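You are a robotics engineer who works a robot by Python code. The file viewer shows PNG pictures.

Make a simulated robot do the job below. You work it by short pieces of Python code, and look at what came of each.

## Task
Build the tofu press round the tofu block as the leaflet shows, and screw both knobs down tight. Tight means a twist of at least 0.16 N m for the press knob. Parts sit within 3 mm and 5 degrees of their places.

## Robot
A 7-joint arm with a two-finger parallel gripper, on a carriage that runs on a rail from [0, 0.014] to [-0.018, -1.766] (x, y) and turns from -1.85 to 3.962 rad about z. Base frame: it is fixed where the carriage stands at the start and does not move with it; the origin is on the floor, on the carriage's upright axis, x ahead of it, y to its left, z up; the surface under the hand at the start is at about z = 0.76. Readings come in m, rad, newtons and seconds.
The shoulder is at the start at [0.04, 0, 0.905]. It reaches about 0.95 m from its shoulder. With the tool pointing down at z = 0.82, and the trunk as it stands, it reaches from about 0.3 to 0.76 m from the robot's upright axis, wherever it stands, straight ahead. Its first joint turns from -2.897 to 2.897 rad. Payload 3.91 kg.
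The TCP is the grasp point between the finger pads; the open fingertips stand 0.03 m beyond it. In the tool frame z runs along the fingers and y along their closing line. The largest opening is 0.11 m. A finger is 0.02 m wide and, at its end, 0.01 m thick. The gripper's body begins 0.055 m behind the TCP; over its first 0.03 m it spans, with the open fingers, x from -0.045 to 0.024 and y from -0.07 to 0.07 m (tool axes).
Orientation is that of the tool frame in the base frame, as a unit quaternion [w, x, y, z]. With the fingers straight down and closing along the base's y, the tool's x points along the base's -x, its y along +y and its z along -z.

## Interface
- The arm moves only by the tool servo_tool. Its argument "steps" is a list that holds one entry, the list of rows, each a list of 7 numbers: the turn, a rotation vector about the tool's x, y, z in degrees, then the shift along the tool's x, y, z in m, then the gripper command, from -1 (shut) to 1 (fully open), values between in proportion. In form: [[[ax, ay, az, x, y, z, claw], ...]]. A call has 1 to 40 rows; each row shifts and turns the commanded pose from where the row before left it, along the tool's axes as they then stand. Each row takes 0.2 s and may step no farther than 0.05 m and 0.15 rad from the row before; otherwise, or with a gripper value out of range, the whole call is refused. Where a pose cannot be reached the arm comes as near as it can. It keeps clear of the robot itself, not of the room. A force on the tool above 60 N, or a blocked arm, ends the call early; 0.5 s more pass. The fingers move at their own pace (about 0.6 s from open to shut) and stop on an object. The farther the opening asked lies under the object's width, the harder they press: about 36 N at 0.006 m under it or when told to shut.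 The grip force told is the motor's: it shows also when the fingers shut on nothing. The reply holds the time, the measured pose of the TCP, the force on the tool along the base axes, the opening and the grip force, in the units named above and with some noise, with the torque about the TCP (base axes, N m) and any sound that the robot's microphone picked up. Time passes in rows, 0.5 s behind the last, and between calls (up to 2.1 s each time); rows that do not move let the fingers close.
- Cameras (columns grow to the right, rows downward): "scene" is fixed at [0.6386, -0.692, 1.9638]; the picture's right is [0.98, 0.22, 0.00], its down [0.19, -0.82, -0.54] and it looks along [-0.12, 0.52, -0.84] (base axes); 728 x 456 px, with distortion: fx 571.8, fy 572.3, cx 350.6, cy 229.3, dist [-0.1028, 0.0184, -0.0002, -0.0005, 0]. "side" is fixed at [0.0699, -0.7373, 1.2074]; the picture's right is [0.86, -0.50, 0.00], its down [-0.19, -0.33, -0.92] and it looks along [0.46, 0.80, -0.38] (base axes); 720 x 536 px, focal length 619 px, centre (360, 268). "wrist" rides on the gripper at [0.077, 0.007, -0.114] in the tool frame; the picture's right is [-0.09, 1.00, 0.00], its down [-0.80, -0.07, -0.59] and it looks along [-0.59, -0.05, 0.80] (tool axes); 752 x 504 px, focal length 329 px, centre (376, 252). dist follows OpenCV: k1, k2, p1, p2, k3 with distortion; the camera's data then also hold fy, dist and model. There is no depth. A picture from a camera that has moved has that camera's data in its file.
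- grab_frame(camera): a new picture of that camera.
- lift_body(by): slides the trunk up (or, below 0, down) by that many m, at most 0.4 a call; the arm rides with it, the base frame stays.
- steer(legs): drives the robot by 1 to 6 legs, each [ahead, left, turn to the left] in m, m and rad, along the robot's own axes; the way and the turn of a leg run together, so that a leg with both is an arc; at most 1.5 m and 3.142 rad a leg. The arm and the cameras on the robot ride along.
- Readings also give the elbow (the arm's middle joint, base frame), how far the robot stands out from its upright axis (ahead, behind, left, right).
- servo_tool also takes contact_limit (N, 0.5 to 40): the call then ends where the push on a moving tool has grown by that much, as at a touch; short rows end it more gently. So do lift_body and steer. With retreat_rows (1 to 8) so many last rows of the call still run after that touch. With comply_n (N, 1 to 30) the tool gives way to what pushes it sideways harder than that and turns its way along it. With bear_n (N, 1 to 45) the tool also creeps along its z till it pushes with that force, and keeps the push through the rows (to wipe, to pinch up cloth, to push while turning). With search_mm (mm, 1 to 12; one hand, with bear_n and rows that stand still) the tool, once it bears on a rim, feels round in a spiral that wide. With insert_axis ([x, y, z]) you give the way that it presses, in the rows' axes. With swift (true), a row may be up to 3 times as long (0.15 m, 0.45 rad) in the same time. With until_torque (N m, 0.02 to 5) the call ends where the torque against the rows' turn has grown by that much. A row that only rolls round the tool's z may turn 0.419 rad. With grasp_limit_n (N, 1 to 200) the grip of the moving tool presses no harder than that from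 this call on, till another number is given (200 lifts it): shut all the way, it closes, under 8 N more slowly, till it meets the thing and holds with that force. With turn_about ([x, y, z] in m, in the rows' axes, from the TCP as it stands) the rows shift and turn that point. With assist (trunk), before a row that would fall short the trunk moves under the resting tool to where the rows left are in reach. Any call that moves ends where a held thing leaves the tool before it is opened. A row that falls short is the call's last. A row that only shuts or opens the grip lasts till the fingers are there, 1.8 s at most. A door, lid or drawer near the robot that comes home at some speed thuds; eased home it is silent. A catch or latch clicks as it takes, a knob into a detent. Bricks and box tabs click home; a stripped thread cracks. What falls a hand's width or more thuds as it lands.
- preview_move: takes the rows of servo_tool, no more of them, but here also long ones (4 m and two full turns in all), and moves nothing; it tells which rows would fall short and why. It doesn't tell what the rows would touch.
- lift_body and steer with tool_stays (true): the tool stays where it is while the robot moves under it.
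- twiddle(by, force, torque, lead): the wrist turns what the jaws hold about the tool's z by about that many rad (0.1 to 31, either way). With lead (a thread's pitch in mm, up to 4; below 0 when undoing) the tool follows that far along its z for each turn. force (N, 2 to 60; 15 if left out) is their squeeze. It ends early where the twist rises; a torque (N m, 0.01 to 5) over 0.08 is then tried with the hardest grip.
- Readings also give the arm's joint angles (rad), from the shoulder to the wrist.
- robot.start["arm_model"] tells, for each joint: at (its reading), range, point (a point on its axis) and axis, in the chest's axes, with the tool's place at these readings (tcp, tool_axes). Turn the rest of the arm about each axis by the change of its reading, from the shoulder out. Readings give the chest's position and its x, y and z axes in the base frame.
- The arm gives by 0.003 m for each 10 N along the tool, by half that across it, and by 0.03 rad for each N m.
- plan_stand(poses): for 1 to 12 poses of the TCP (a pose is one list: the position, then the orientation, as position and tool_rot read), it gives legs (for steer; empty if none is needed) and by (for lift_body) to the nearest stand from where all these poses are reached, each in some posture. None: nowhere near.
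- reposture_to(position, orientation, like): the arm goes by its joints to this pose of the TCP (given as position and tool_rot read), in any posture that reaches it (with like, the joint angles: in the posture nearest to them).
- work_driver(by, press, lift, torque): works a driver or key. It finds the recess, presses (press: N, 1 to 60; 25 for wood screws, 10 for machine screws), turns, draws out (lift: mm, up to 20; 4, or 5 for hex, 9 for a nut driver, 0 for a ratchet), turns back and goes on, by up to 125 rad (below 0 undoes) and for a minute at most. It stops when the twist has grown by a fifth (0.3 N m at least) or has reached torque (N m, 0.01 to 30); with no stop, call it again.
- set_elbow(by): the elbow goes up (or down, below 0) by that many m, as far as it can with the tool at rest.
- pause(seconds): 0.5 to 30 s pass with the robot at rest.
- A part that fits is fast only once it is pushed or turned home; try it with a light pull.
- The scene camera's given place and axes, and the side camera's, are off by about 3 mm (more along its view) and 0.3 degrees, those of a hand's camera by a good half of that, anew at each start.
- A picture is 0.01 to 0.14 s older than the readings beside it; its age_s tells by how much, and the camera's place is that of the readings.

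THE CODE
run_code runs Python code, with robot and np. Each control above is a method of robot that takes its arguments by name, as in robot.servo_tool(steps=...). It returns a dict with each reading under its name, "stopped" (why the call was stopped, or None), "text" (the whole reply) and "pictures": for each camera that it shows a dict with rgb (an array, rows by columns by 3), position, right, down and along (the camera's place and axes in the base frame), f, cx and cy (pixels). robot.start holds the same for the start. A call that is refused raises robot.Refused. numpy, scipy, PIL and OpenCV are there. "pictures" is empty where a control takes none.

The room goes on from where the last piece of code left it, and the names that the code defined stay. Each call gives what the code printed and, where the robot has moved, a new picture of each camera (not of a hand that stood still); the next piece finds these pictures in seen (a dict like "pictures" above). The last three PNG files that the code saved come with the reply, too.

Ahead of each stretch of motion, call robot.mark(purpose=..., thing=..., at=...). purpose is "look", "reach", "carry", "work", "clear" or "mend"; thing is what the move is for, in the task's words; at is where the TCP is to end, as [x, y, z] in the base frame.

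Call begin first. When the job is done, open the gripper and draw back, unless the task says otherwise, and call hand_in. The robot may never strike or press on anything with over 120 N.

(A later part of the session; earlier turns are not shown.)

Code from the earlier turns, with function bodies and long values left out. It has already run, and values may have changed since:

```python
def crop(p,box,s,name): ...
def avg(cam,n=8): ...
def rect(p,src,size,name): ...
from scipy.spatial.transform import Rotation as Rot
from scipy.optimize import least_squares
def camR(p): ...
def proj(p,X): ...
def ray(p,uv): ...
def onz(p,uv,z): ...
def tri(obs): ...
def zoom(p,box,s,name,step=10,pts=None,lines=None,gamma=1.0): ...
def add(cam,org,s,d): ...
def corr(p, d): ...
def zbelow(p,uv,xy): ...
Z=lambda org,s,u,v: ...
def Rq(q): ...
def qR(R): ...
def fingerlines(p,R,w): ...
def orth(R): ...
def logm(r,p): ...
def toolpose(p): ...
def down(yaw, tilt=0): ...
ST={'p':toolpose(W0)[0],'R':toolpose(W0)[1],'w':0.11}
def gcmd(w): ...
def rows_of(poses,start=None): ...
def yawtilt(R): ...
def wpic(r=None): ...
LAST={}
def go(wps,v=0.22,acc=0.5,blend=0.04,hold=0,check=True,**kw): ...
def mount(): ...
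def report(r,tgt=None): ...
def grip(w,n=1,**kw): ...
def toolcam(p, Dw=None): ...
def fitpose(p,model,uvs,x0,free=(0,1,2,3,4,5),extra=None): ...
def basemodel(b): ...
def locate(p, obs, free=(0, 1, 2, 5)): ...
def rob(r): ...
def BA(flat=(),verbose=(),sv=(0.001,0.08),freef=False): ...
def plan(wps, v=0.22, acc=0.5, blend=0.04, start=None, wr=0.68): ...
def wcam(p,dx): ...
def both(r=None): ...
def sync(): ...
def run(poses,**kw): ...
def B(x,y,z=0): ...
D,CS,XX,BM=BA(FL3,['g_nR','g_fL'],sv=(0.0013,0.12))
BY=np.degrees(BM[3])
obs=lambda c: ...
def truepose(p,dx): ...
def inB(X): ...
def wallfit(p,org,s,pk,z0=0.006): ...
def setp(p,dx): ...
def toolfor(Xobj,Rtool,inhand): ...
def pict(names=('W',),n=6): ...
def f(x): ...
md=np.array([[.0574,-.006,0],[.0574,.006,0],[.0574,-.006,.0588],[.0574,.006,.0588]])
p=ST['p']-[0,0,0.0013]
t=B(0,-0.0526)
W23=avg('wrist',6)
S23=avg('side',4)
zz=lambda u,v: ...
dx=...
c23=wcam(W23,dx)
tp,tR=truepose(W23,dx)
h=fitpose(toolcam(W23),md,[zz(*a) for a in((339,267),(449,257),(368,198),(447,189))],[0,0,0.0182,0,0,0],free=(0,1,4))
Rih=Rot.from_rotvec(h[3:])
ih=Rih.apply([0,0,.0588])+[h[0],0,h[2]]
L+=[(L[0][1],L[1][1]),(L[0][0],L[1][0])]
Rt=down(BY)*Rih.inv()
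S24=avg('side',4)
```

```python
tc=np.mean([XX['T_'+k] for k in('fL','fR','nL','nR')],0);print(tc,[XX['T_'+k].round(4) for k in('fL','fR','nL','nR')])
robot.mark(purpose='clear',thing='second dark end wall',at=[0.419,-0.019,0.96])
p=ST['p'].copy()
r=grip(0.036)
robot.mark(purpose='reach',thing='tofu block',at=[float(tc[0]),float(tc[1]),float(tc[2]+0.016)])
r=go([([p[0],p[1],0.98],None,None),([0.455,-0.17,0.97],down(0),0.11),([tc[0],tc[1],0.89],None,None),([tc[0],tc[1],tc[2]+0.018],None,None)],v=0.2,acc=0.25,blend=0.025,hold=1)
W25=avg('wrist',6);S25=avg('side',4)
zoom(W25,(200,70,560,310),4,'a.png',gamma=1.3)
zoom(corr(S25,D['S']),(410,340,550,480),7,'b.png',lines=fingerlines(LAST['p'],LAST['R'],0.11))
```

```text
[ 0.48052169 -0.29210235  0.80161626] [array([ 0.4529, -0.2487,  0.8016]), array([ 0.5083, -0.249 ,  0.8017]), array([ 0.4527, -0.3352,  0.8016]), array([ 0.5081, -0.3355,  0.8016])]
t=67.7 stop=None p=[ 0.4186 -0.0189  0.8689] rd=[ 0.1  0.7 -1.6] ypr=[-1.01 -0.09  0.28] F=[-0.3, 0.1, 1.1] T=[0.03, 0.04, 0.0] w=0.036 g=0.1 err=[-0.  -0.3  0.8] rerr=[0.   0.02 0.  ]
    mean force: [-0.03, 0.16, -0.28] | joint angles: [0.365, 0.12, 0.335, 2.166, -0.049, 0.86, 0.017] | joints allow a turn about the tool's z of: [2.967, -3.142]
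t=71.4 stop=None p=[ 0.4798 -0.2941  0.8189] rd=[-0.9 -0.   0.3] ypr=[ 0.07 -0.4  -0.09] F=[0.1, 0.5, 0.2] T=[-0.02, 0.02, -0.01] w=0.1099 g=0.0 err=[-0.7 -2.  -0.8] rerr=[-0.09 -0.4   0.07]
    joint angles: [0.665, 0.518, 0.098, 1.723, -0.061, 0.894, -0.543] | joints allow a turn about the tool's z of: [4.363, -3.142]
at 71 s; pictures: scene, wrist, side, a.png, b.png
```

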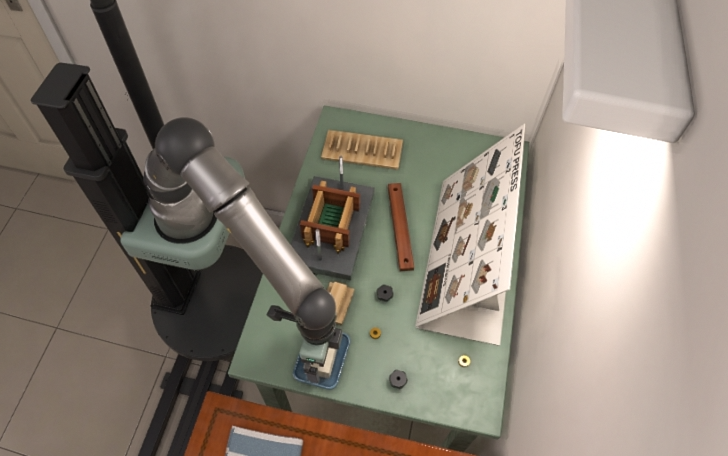

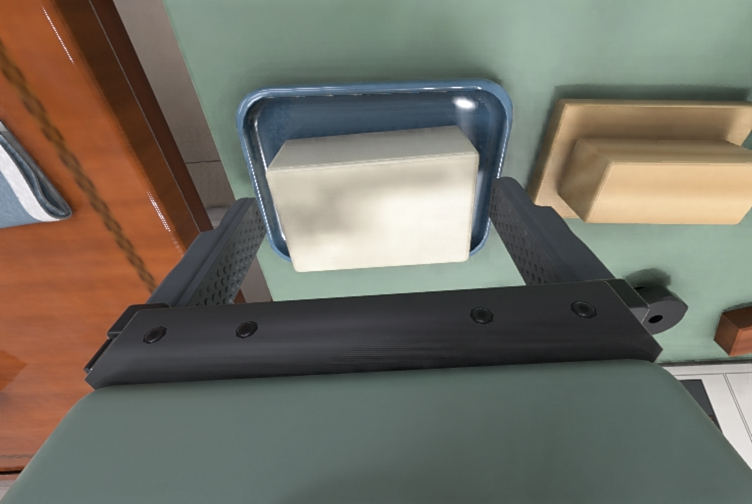

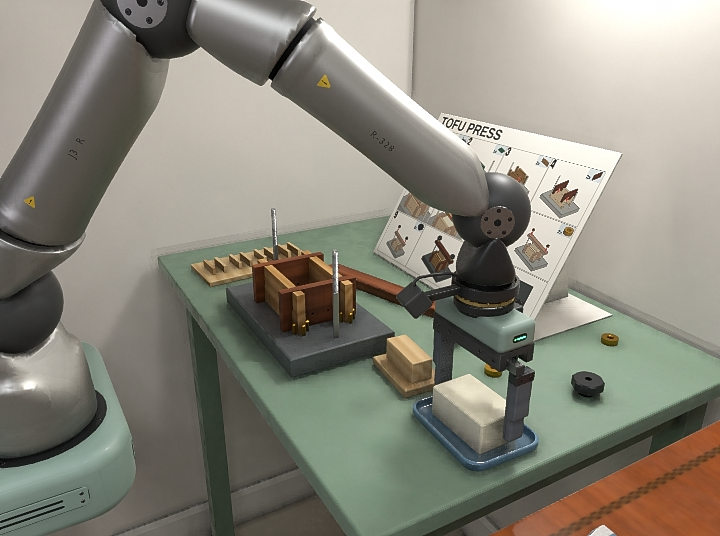

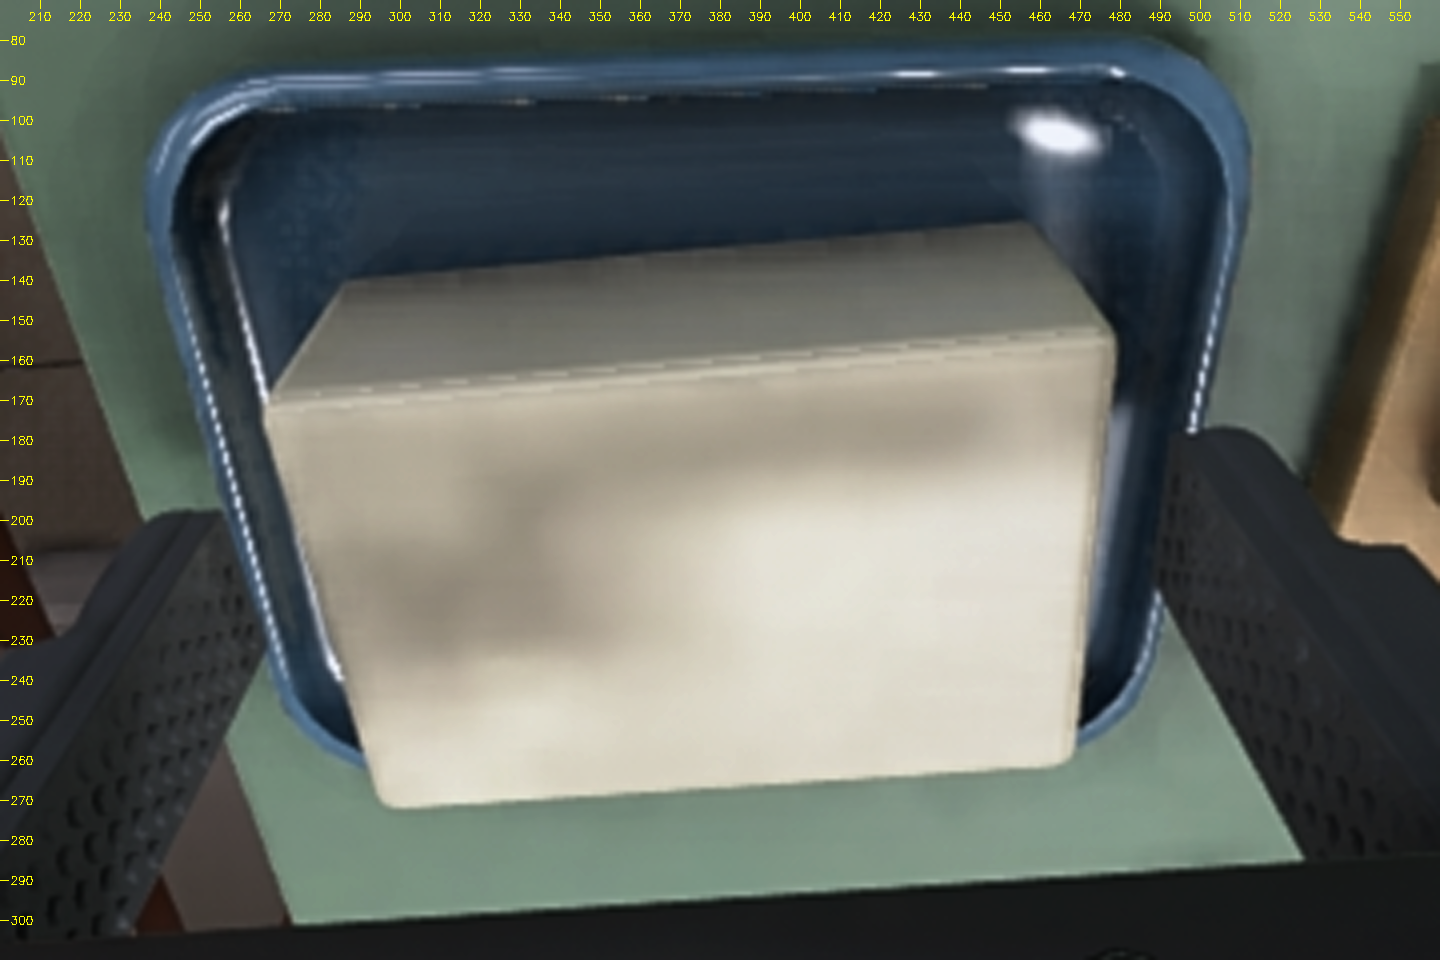

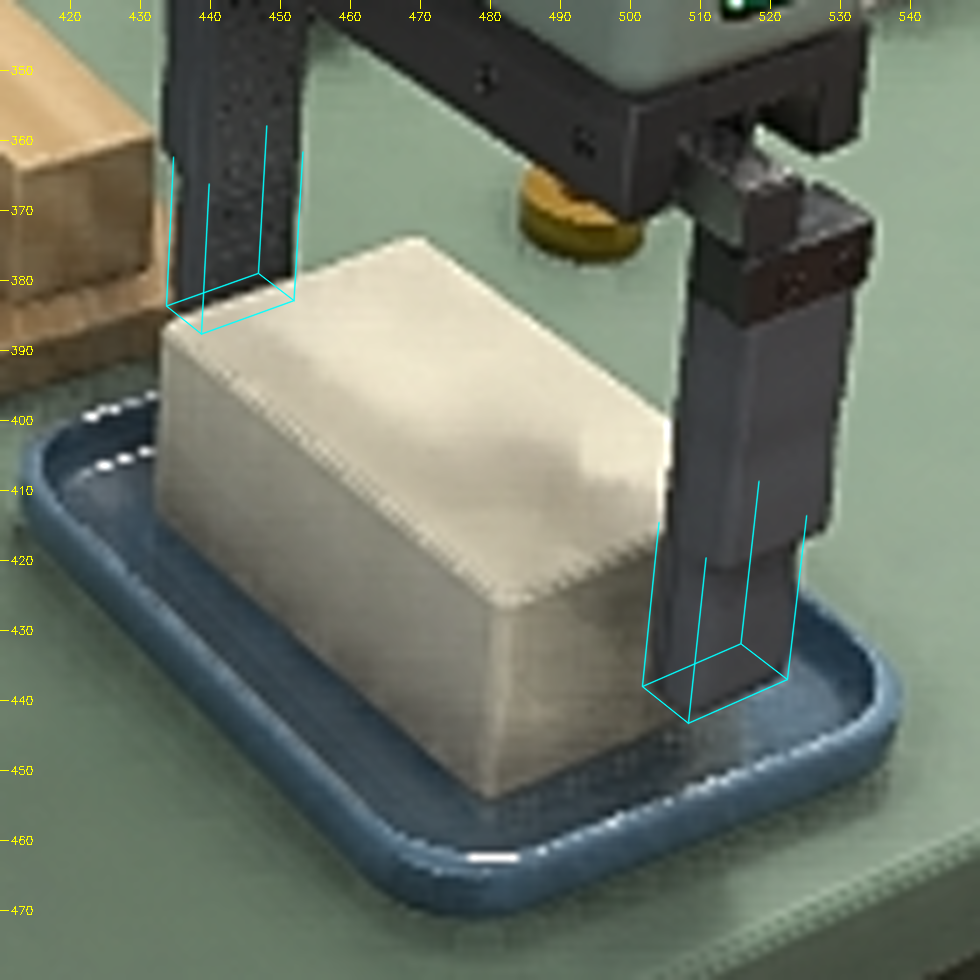

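```python
def boxfit(p,U,L,x0,W=0.056,H=0.038):
    T=toolcam(p)
    def f(x):
        w,h=x[4],x[5];m=np.array([[w/2,-L/2,0],[w/2,L/2,0],[-w/2,L/2,0],[-w/2,-L/2,0],[w/2,-L/2,h],[w/2,L/2,h]])
        return (proj(T,Rot.from_euler('z',x[3]).apply(m)+x[:3])-np.array(U)).ravel()
    q=least_squares(f,[*x0,0,W,H],x_scale=0.001);print('L',L,'c',(q.x[:3]*1000).round(1),'yaw',np.degrees(q.x[3]).round(2),'W,H',(q.x[4:]*1000).round(1),q.fun.round(1));return q.x
U=[Z((200,70),4,*a) for a in((262,402),(1118,335),(1073,764),(380,810),(343,283),(1027,220))]
for L_ in(0.0865,0.088): boxfit(W25,U,L_,[0,0,0.017])
```

```text
L 0.0865 c [-1.3  0.7 17.6] yaw 0.2 W,H [54.2 39.8] [-0.6  0.8 -0.8 -0.1 -0.6 -0.1  0.4 -0.1  0.4 -0.7  1.6 -0. ]
L 0.088 c [-2.7  0.6 19.9] yaw 0.2 W,H [55.1 40.5] [-0.6  0.8 -0.8 -0.1 -0.6 -0.1  0.4 -0.1  0.4 -0.7  1.6 -0. ]
at 71 s; pictures: none, as the robot has not moved
```

```python
p=ST['p']+[0.0018,0.0006,-0.0028]
r=run([(p,ST['R'],0.11),(p,ST['R'],0.0)],grasp_limit_n=6)
if r['grasp_force']<3: r=grip(0.0)
W26=avg('wrist',6)
print(r['gripper_width'],r['grasp_force'])
zoom(W26,(200,70,560,310),3,'a.png',gamma=1.3)
```

```text
t=73.3 stop=None p=[ 0.4828 -0.292   0.8171] rd=[-1.3  0.7 -1.6] ypr=[ 0.04 -0.   -0.11] F=[0.3, 0.4, 0.7] T=[0.0, 0.0, 0.0] w=0.0877 g=6.9 err=[ 0.5 -0.5  0.3] rerr=[-0.11 -0.    0.04]
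    joint angles: [0.654, 0.527, 0.096, 1.716, -0.066, 0.899, -0.531] | joints allow a turn about the tool's z of: [4.363, -3.142]
0.0877 6.9
at 73 s; pictures: scene, wrist, side, a.png
```

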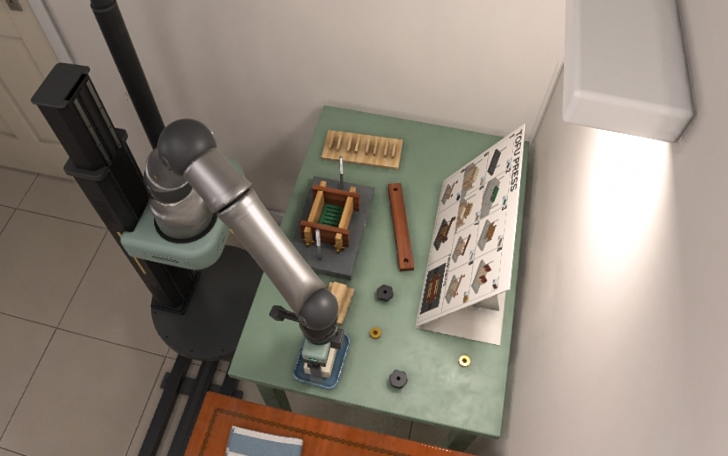

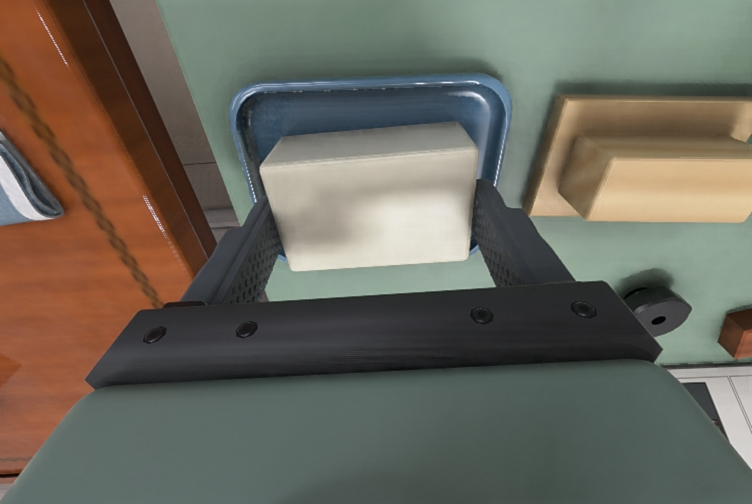

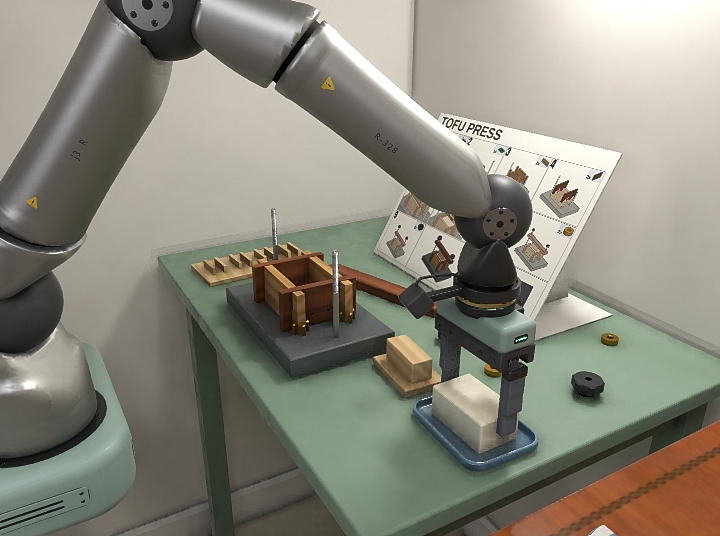

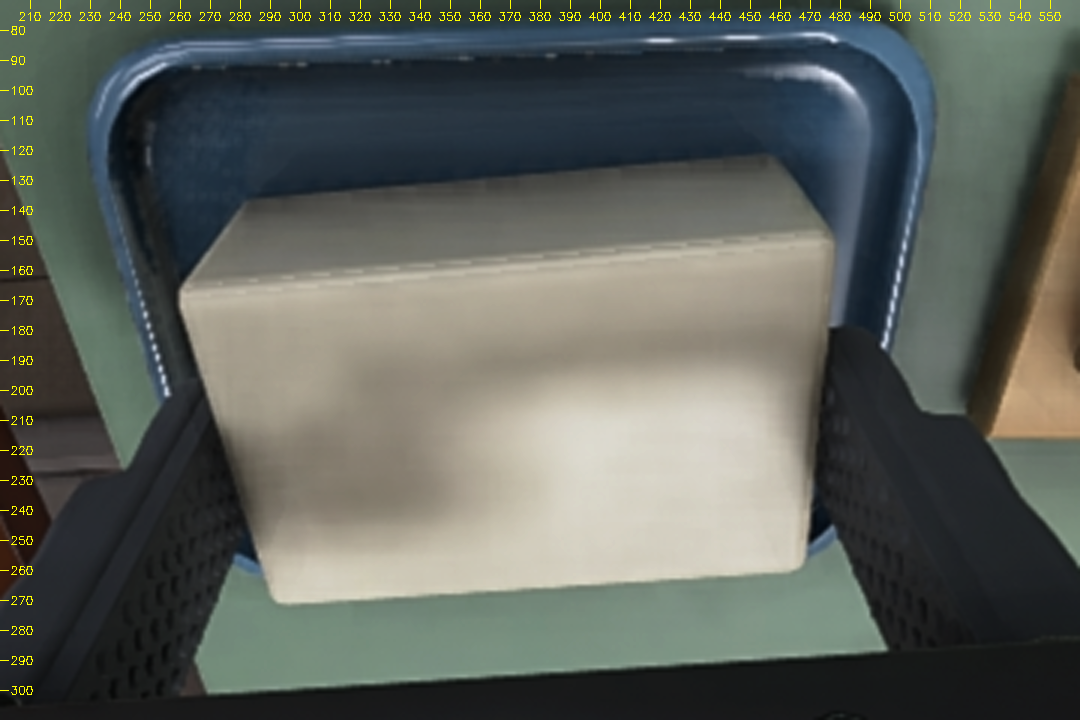

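```python
robot.mark(purpose='carry',thing='tofu block',at=[float(v) for v in B(0,0,0.091)])
r=go([(ST['p']+[0,0,0.022],None,None)],v=0.04,acc=0.1,hold=2)
W27=avg('wrist',6)
zoom(W27,(200,70,560,310),3,'a.png',gamma=1.3)
```

```text
t=74.8 stop=None p=[ 0.4827 -0.291   0.8412] rd=[ 0.3 -0.1 -2.7] ypr=[ 0.02 -0.07 -0.17] F=[-1.0, 0.1, -2.4] T=[0.02, 0.02, 0.02] w=0.0881 g=7.1 err=[0.4 0.5 2.4] rerr=[-0.17 -0.07  0.02]
    mean force: [-0.17, 0.23, -2.34] | joint angles: [0.654, 0.497, 0.098, 1.693, -0.061, 0.951, -0.532] | joints allow a turn about the tool's z of: [4.363, -3.142]
at 75 s; pictures: scene, wrist, side, a.png
```

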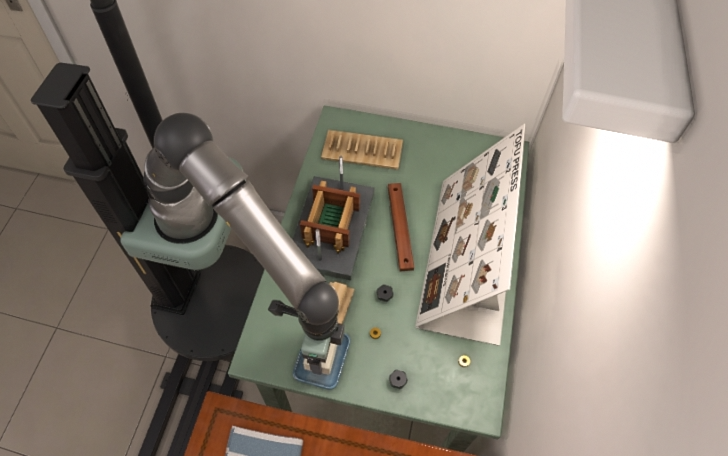

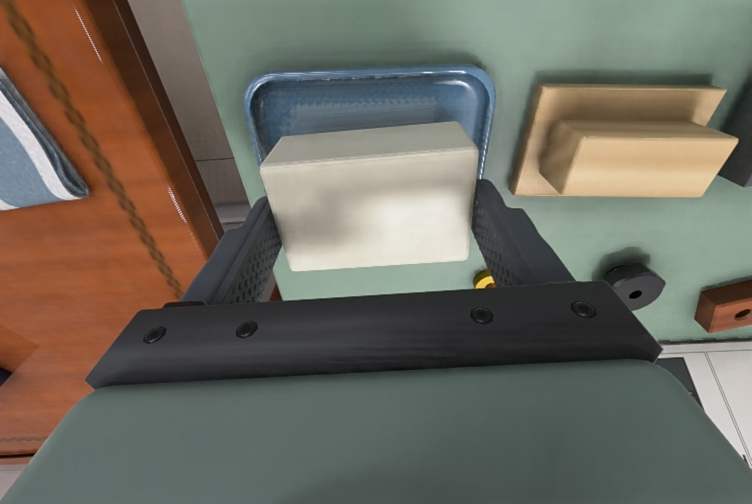

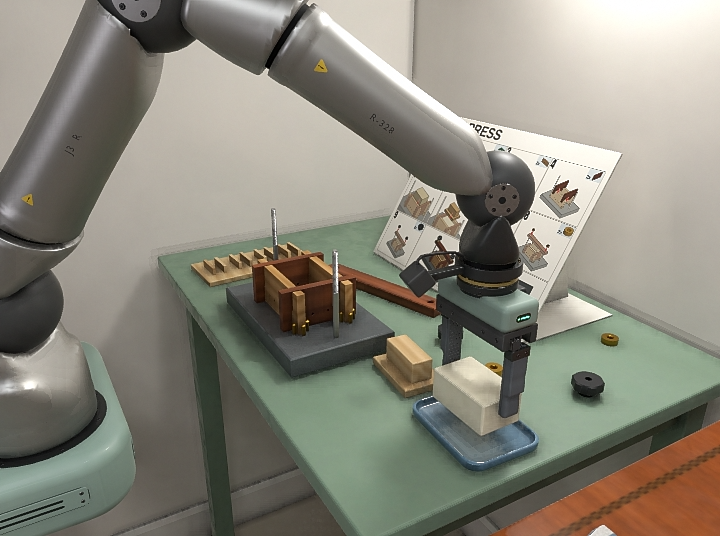

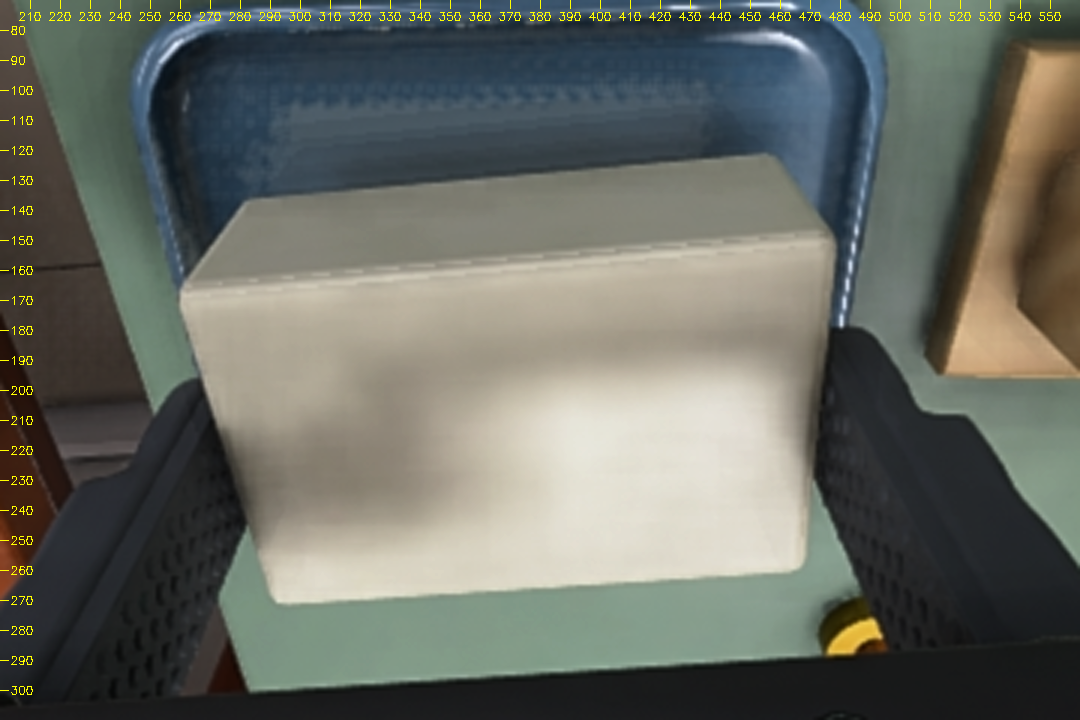

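```python
t=B(0,0)
r=go([([0.483,-0.26,0.90],None,None),([0.483,-0.12,0.927],down(BY),None),([0.478,t[1],0.927],None,None),([t[0],t[1],0.925],None,None),([t[0],t[1],0.915],None,None)],v=0.12,acc=0.15,blend=0.03,hold=2)
W28=avg('wrist',6);S28=avg('side',4)
zoom(corr(W28,D['W']),(130,0,620,310),3,'a.png',gamma=0.9,pts=[XX[k] for k in XX if k[:2] in('g_','pn','pf')])
zoom(S28,(235,200,380,345),6,'b.png',gamma=0.9)
```

```text
t=79.7 stop=None p=[0.4198 0.0334 0.9146] rd=[ 1.   0.2 -1.4] ypr=[-0.61  0.   -0.26] F=[-0.7, -0.4, -2.5] T=[0.01, 0.0, 0.0] w=0.0881 g=7.2 err=[-2.3 -0.4 -0.4] rerr=[-0.26  0.    0.09]
    mean force: [0.23, 0.4, -2.72] | joint angles: [0.187, 0.059, 0.288, 2.089, -0.028, 0.995, 0.126] | joints allow a turn about the tool's z of: [2.793, -3.142]
at 80 s; pictures: scene, wrist, side, a.png, b.png
```

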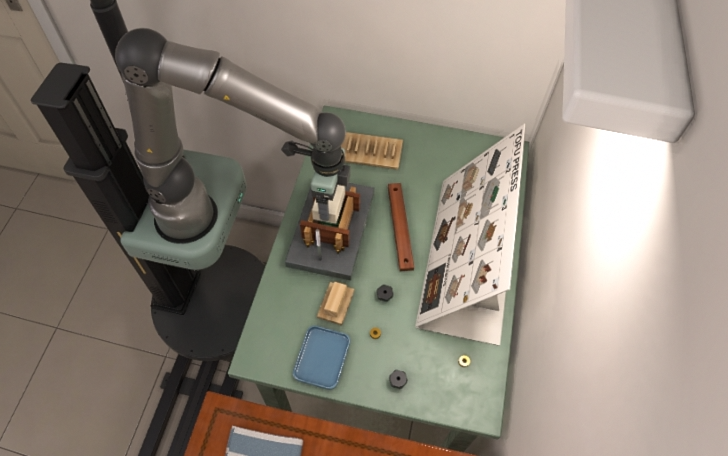

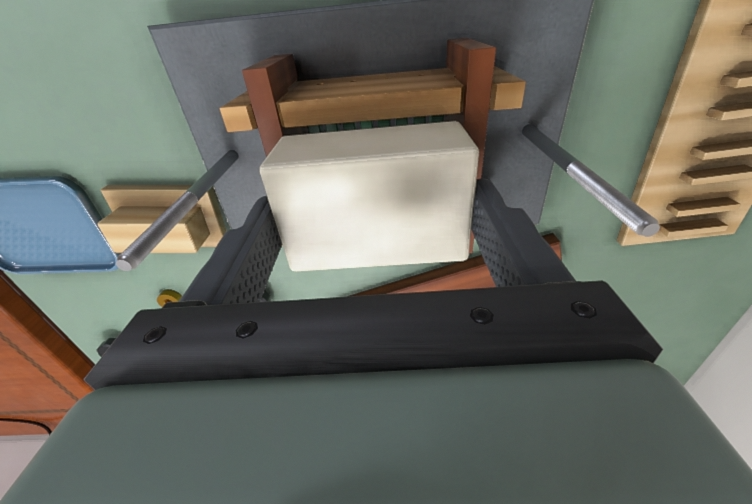

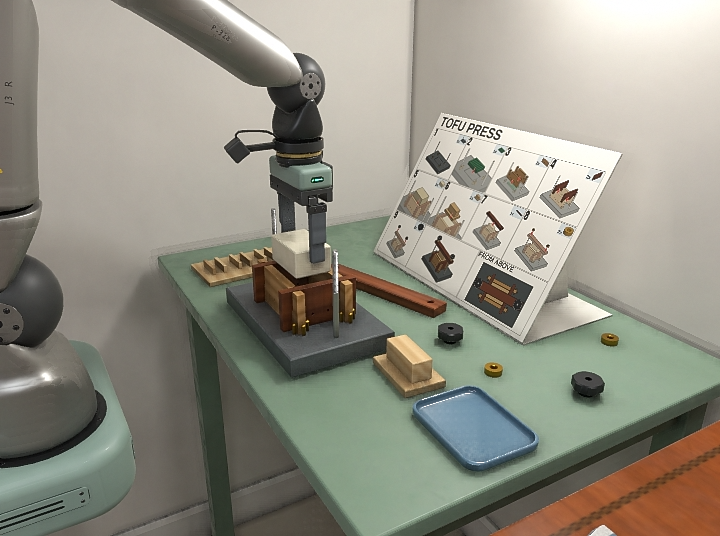

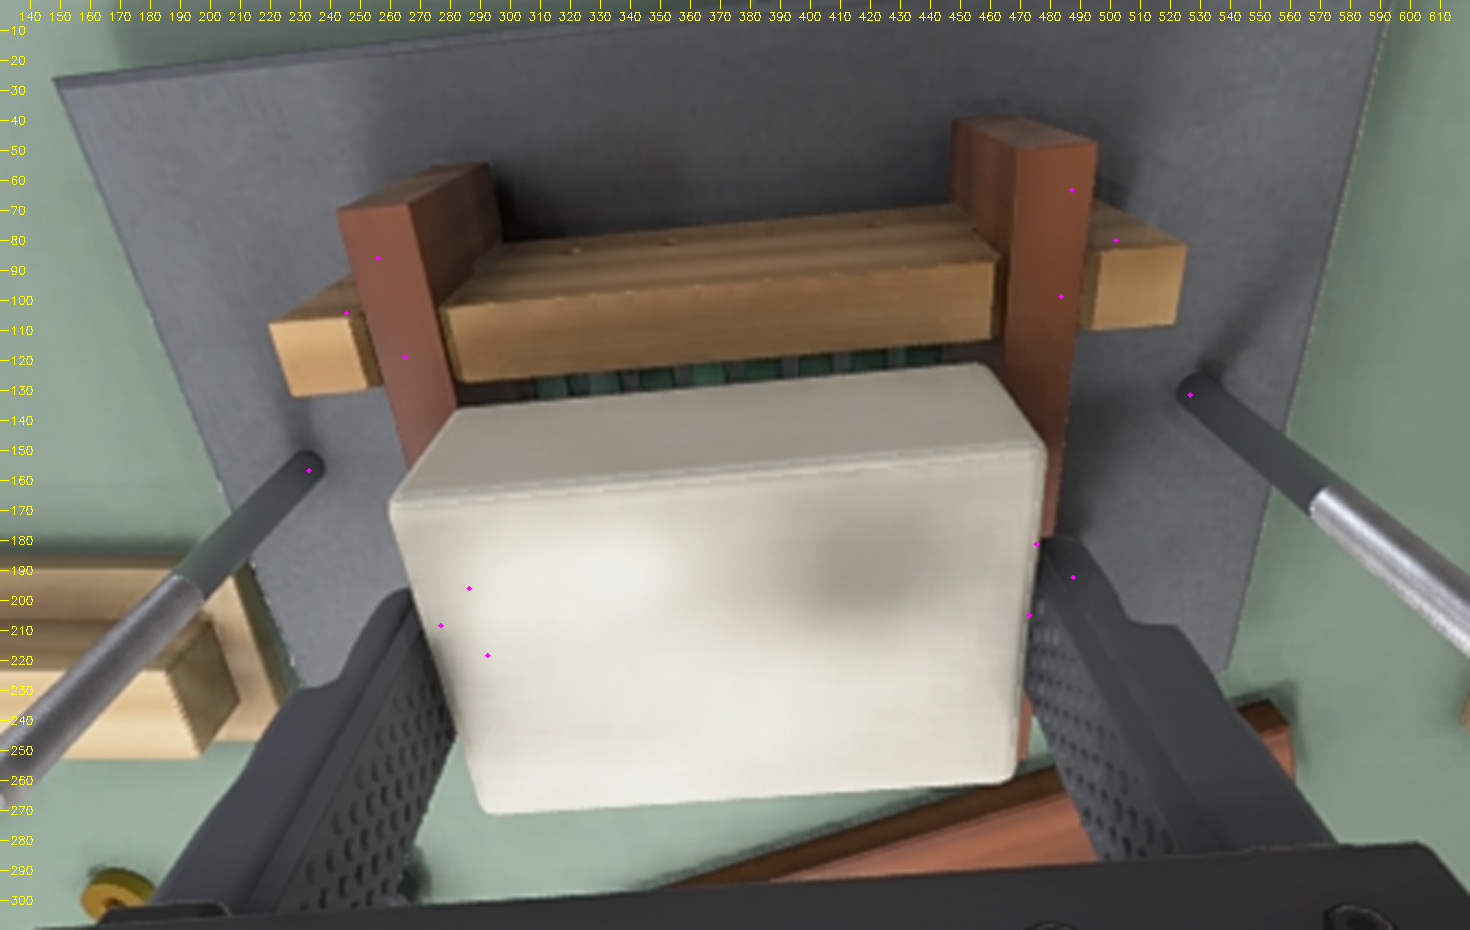

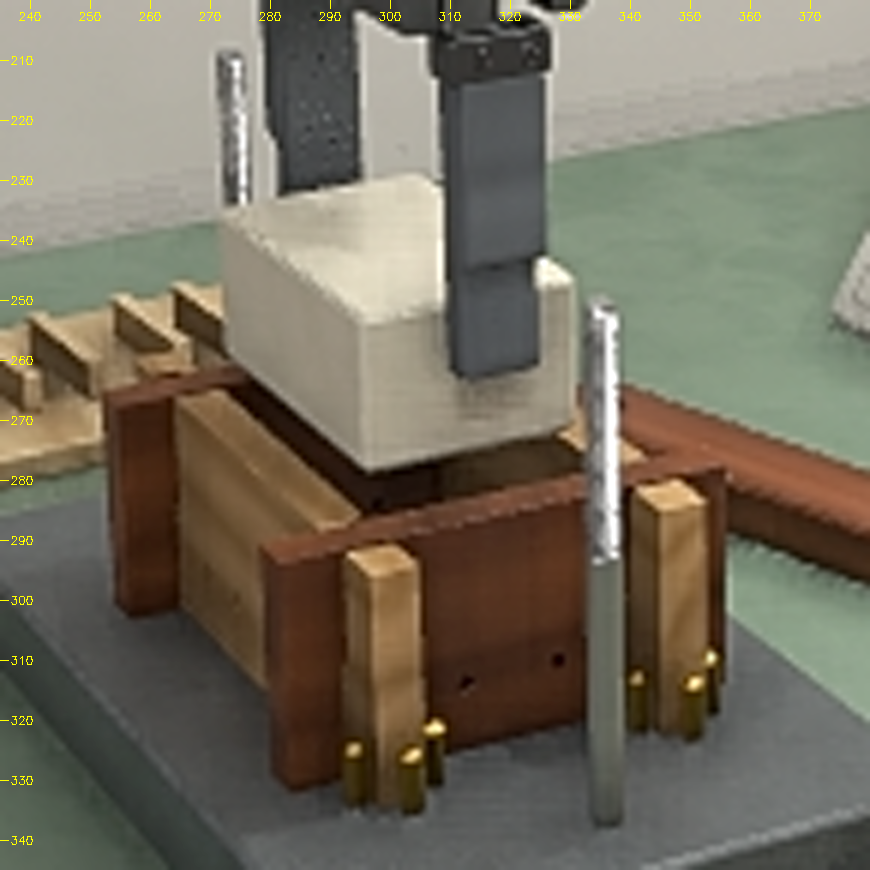

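```python
zz=lambda u,v:Z((130,0),3,u,v)
dx=locate(W28,[('pn_b',zz(307,466)),('pf_b',zz(1197,393)),('pn_t',np.array([123.5,264.5])),('pf_t',np.array([650.0,229.3]))]+[(B(x,y,0.059),zz(*uv)) for (x,y),uv in(((-.0426,-.0749),(269,323)),((-.0309,-.075),(292,396)),((-.0426,.0749),(1187,244)),((-.0307,.0749),(1176,323)),((-.0575,.0468),(1017,148)),((-.0574,.0588),(1097,141)))])
c28=wcam(W28,dx);tp,tR=truepose(W28,dx)
print([(inB(onz(c28,zz(*a),BM[2]+0.059))[:2]*1000).round(1).tolist() for a in((337,211),(408,203),(455,405),(468,381),(993,338))])
x=boxfit(W28,[zz(*a) for a in((388,504),(1048,447),(1015,780),(484,814),(456,409),(984,362))],0.0875,[0,0,0.017])
ih=np.array([x[0],0,x[2]+0.039])
for sx in(1,-1):
    for sy in(-1,1): print((inB(tp+tR.apply(ih+[sx*0.028,sy*0.044,0]))*1000).round(1))
P=lambda sx,sy,z:tp+tR.apply(ih+[sx*0.028,sy*0.044,z])
L=[(P(sx,sy,0),P(sx,sy,-0.039)) for sx,sy in((1,1),(1,-1),(-1,-1))]+[(P(1,1,z),P(1,-1,z)) for z in(0,-.039)]+[(P(-1,-1,z),P(1,-1,z)) for z in(0,-.039)]
zoom(corr(S28,D['S']),(255,215,355,300),8,'c.png',lines=L)
```

```text
locate d= [ 1.6 -0.4  0.1] [0.01 0.04 0.2 ] rms 0.61 -> [0.4214 0.033  0.9148] [-0.41  0.04 -0.24]
[[-58.0, -58.2], [-58.1, -46.8], [-27.1, -47.4], [-30.9, -44.1], [-30.6, 45.2]]
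L 0.0875 c [ 0.7 -0.1 16.2] yaw 0.12 W,H [54.6 40.5] [-0.3 -0.1 -0.   0.2 -0.2 -0.4  0.2  0.3  0.1 -0.   0.3 -0.1]
[-29.2 -45.2  68.2]
[-29.7  42.8  67.8]
[ 26.8 -44.9  68.1]
[26.3 43.1 67.7]
at 80 s; pictures: c.png
```

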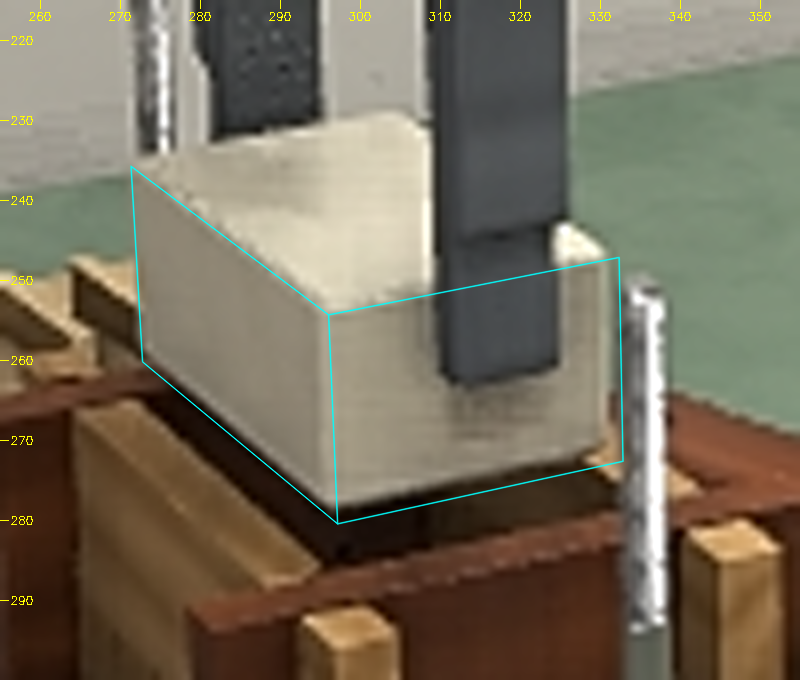

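```python
setp(W28,dx)
Rt=down(BY)
a=toolfor(B(0.0003,-0.0002,0.062),Rt,ih);b=a.copy();b[2]=BM[2]+0.059+0.0292+0.001
r=go([(a,Rt,None),(b,None,None)],v=0.022,acc=0.08,blend=0.001,contact_limit=3,hold=1)
W29=avg('wrist',6);S29=avg('side',4)
zoom(W29,(130,0,620,310),2.4,'a.png',gamma=0.9)
zoom(S29,(235,200,380,345),6,'b.png',gamma=0.9)
```

```text
t=82.5 stop=stopped in row 11: the force on the tool changed by as much as was asked; the commanded pose now lies on the row's line, as far along as the tool got p=[0.424  0.0338 0.8835] rd=[-0.5  1.2 -1.5] ypr=[-0.81 -0.26  0.17] F=[-0.3, 0.8, -1.3] T=[-0.03, -0.03, 0.0] w=0.0881 g=7.3 err=[0.9 0.2 2.7] rerr=[ 0.17 -0.26 -0.12]
    joint angles: [0.18, 0.108, 0.284, 2.131, -0.038, 0.901, 0.143] | joints allow a turn about the tool's z of: [2.793, -3.142] | stopped in row 11: the force on the tool changed by as much as was asked; the commanded pose now lies on the row's line, as far along as the tool got
at 82 s; pictures: scene, wrist, side, a.png, b.png
```

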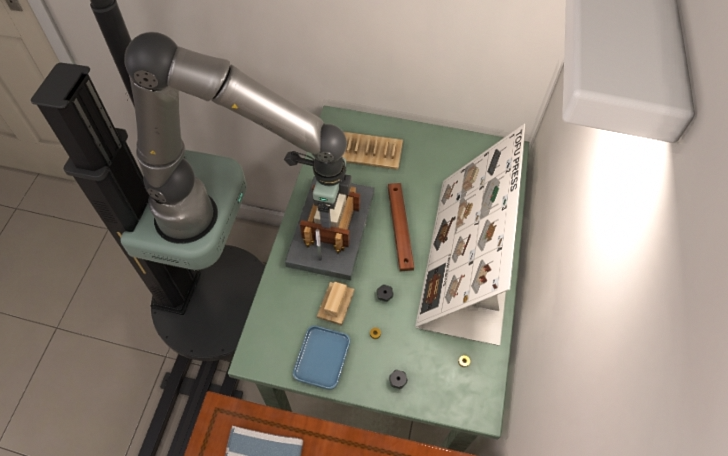

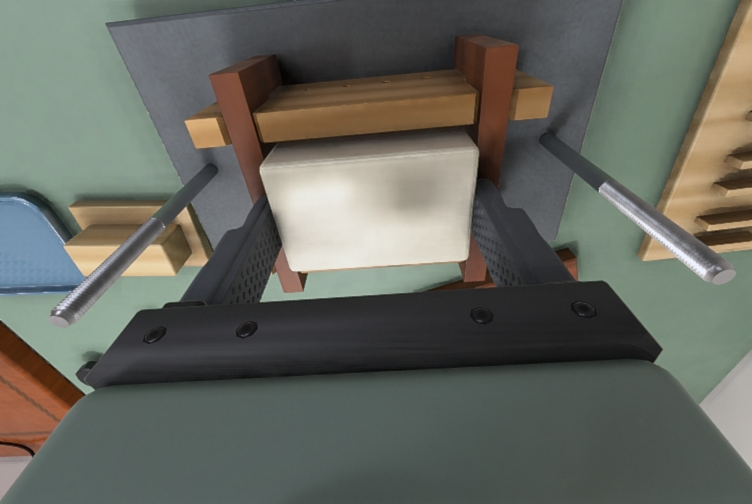

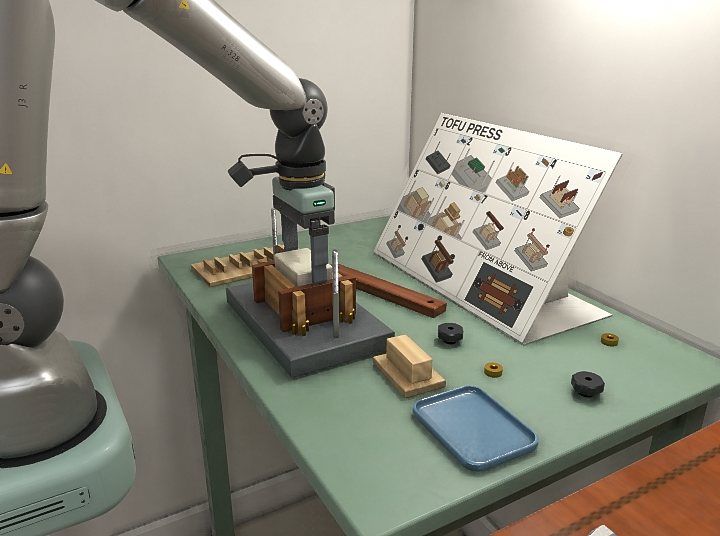

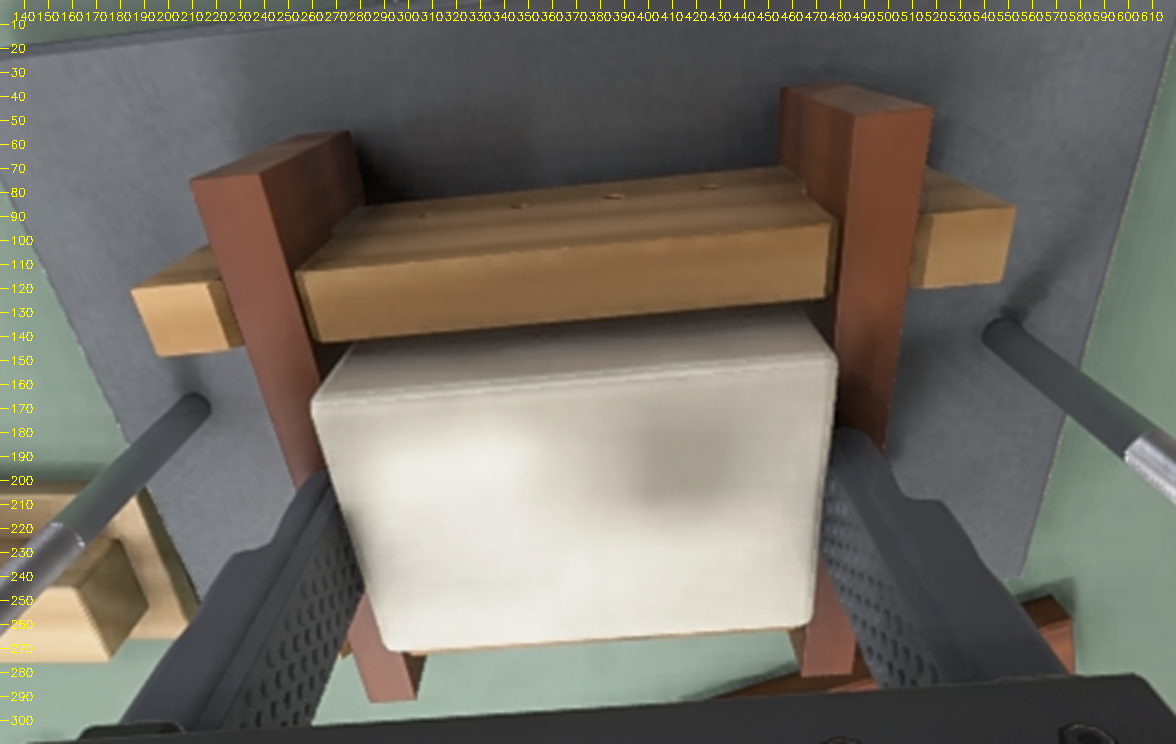

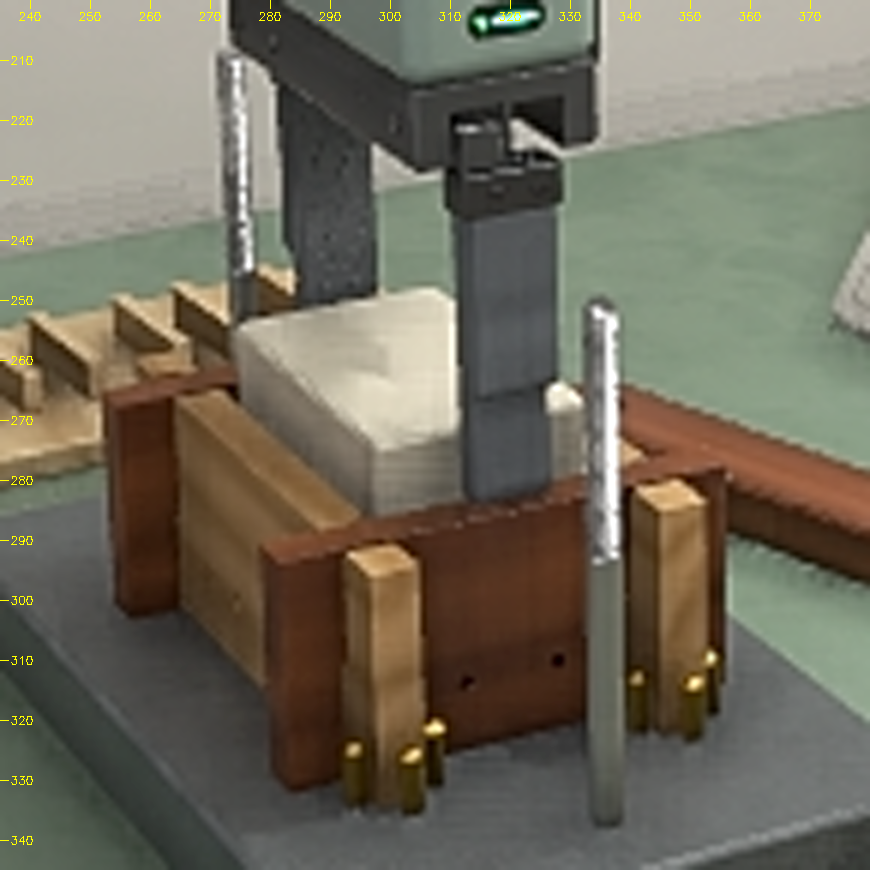

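```python
hc=np.mean([XX['H_'+k] for k in('fL','fR','nL','nR')],0);d=(XX['H_fL']+XX['H_fR']-XX['H_nL']-XX['H_nR'])/2;hy=-np.degrees(np.arctan2(d[0],d[1]));print(hc,hy,[XX['F_'+k].round(4) for k in('fL','fR','nL','nR')])
robot.mark(purpose='clear',thing='tofu block',at=[0.424,0.034,0.93])
p=ST['p'].copy()
r=grip(0.098)
W30=avg('wrist',4)
zoom(W30,(130,0,620,310),2.4,'a.png',gamma=0.9)
```

```text
[ 0.47967574 -0.16120956  0.8008337 ] -5.470292235734073 [array([ 0.455 , -0.1128,  0.7708]), array([ 0.514 , -0.1182,  0.7708]), array([ 0.4462, -0.2033,  0.7709]), array([ 0.5045, -0.2088,  0.7708])]
t=83.0 stop=None p=[0.424  0.0338 0.8835] rd=[-0.5  1.2 -1.4] ypr=[-0.81 -0.27  0.18] F=[0.8, -0.6, 0.3] T=[0.03, 0.02, -0.04] w=0.0981 g=0.0 err=[ 0.3 -0.6  0.8] rerr=[ 0.   -0.01  0.  ]
    mean force: [0.17, -0.2, -0.67] | joint angles: [0.18, 0.108, 0.284, 2.131, -0.038, 0.901, 0.143] | joints allow a turn about the tool's z of: [2.793, -3.142]
at 83 s; pictures: scene, wrist, side, a.png
```

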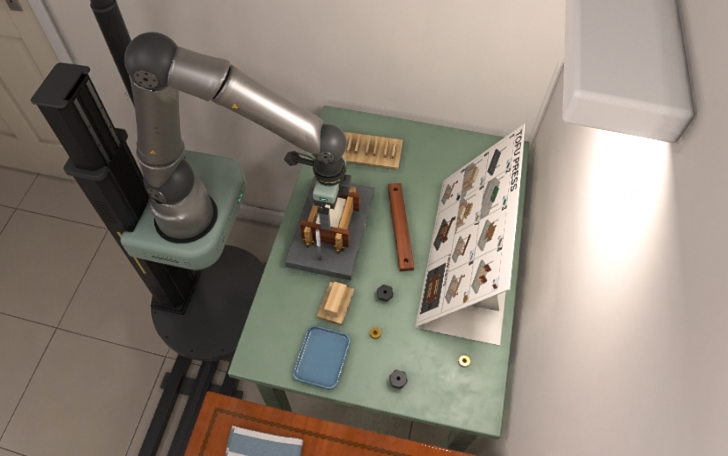

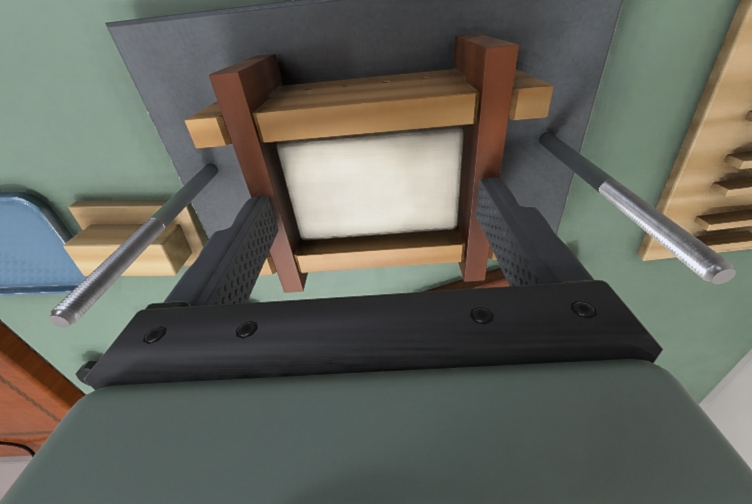

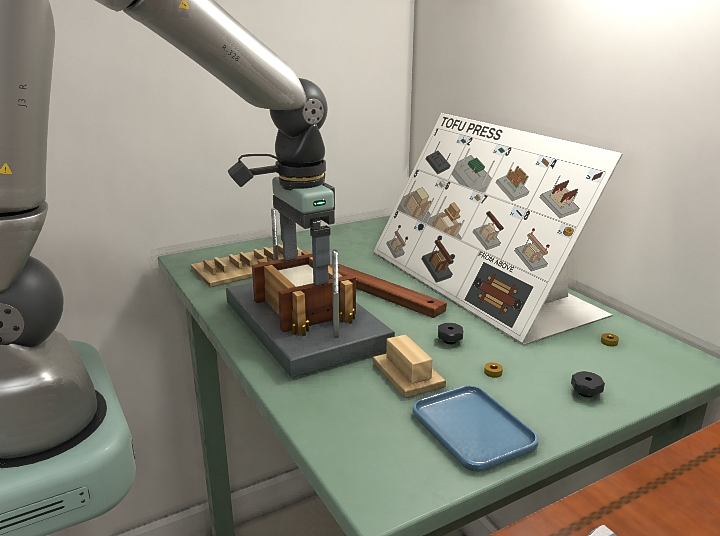

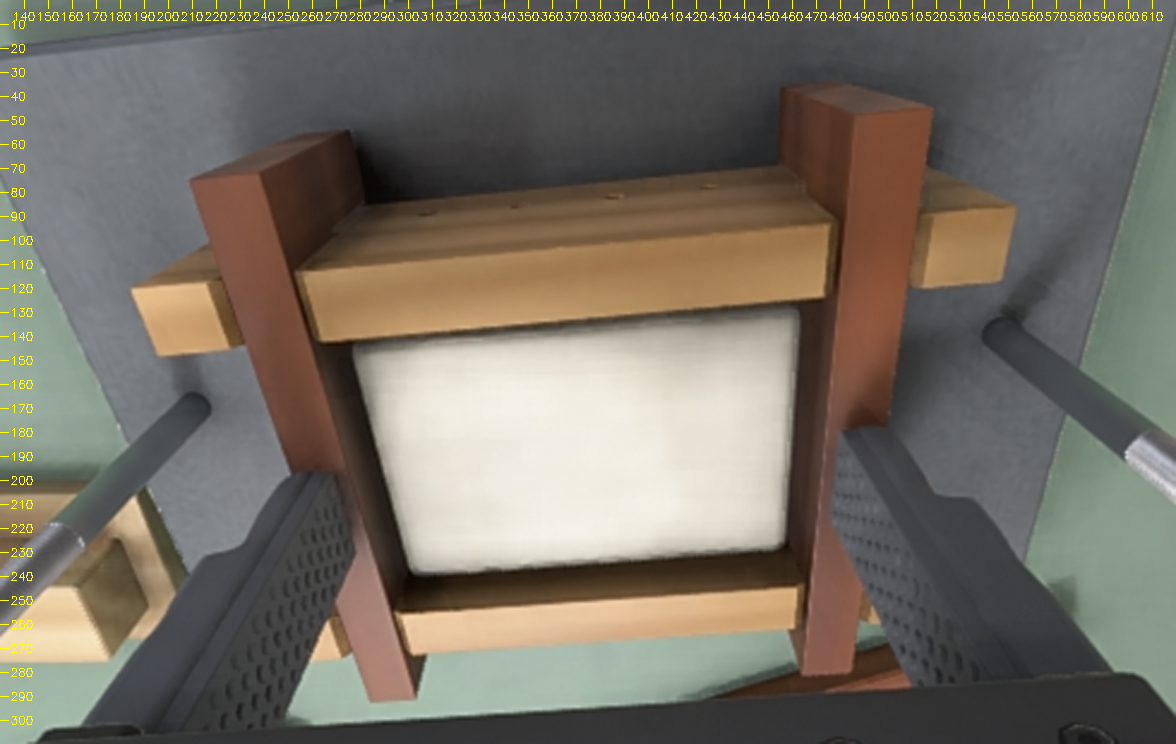

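```python
robot.mark(purpose='reach',thing='wooden follower plate',at=[float(hc[0]),float(hc[1]),0.813])
p=ST['p'].copy()
r=go([([p[0],p[1],0.905],None,None),([0.48,0.03,0.91],None,0.088),([hc[0],hc[1],0.90],down(hy),None),([hc[0],hc[1],0.8135],None,None)],v=0.18,acc=0.25,blend=0.025,hold=1)
W31=avg('wrist',6)
zoom(W31,(200,70,560,310),4,'a.png',gamma=1.2)
```

```text
t=86.1 stop=None p=[ 0.4785 -0.1617  0.8153] rd=[-1.9  1.9 -0.1] ypr=[-5.24 -0.    0.14] F=[-0.8, -0.1, -0.4] T=[0.0, 0.03, -0.01] w=0.0875 g=0.0 err=[-1.1 -0.5  1.8] rerr=[ 0.14 -0.    0.23]
    joint angles: [0.433, 0.396, 0.098, 1.941, -0.051, 0.806, -0.215] | joints allow a turn about the tool's z of: [4.189, -3.665]
at 86 s; pictures: scene, wrist, side, a.png
```

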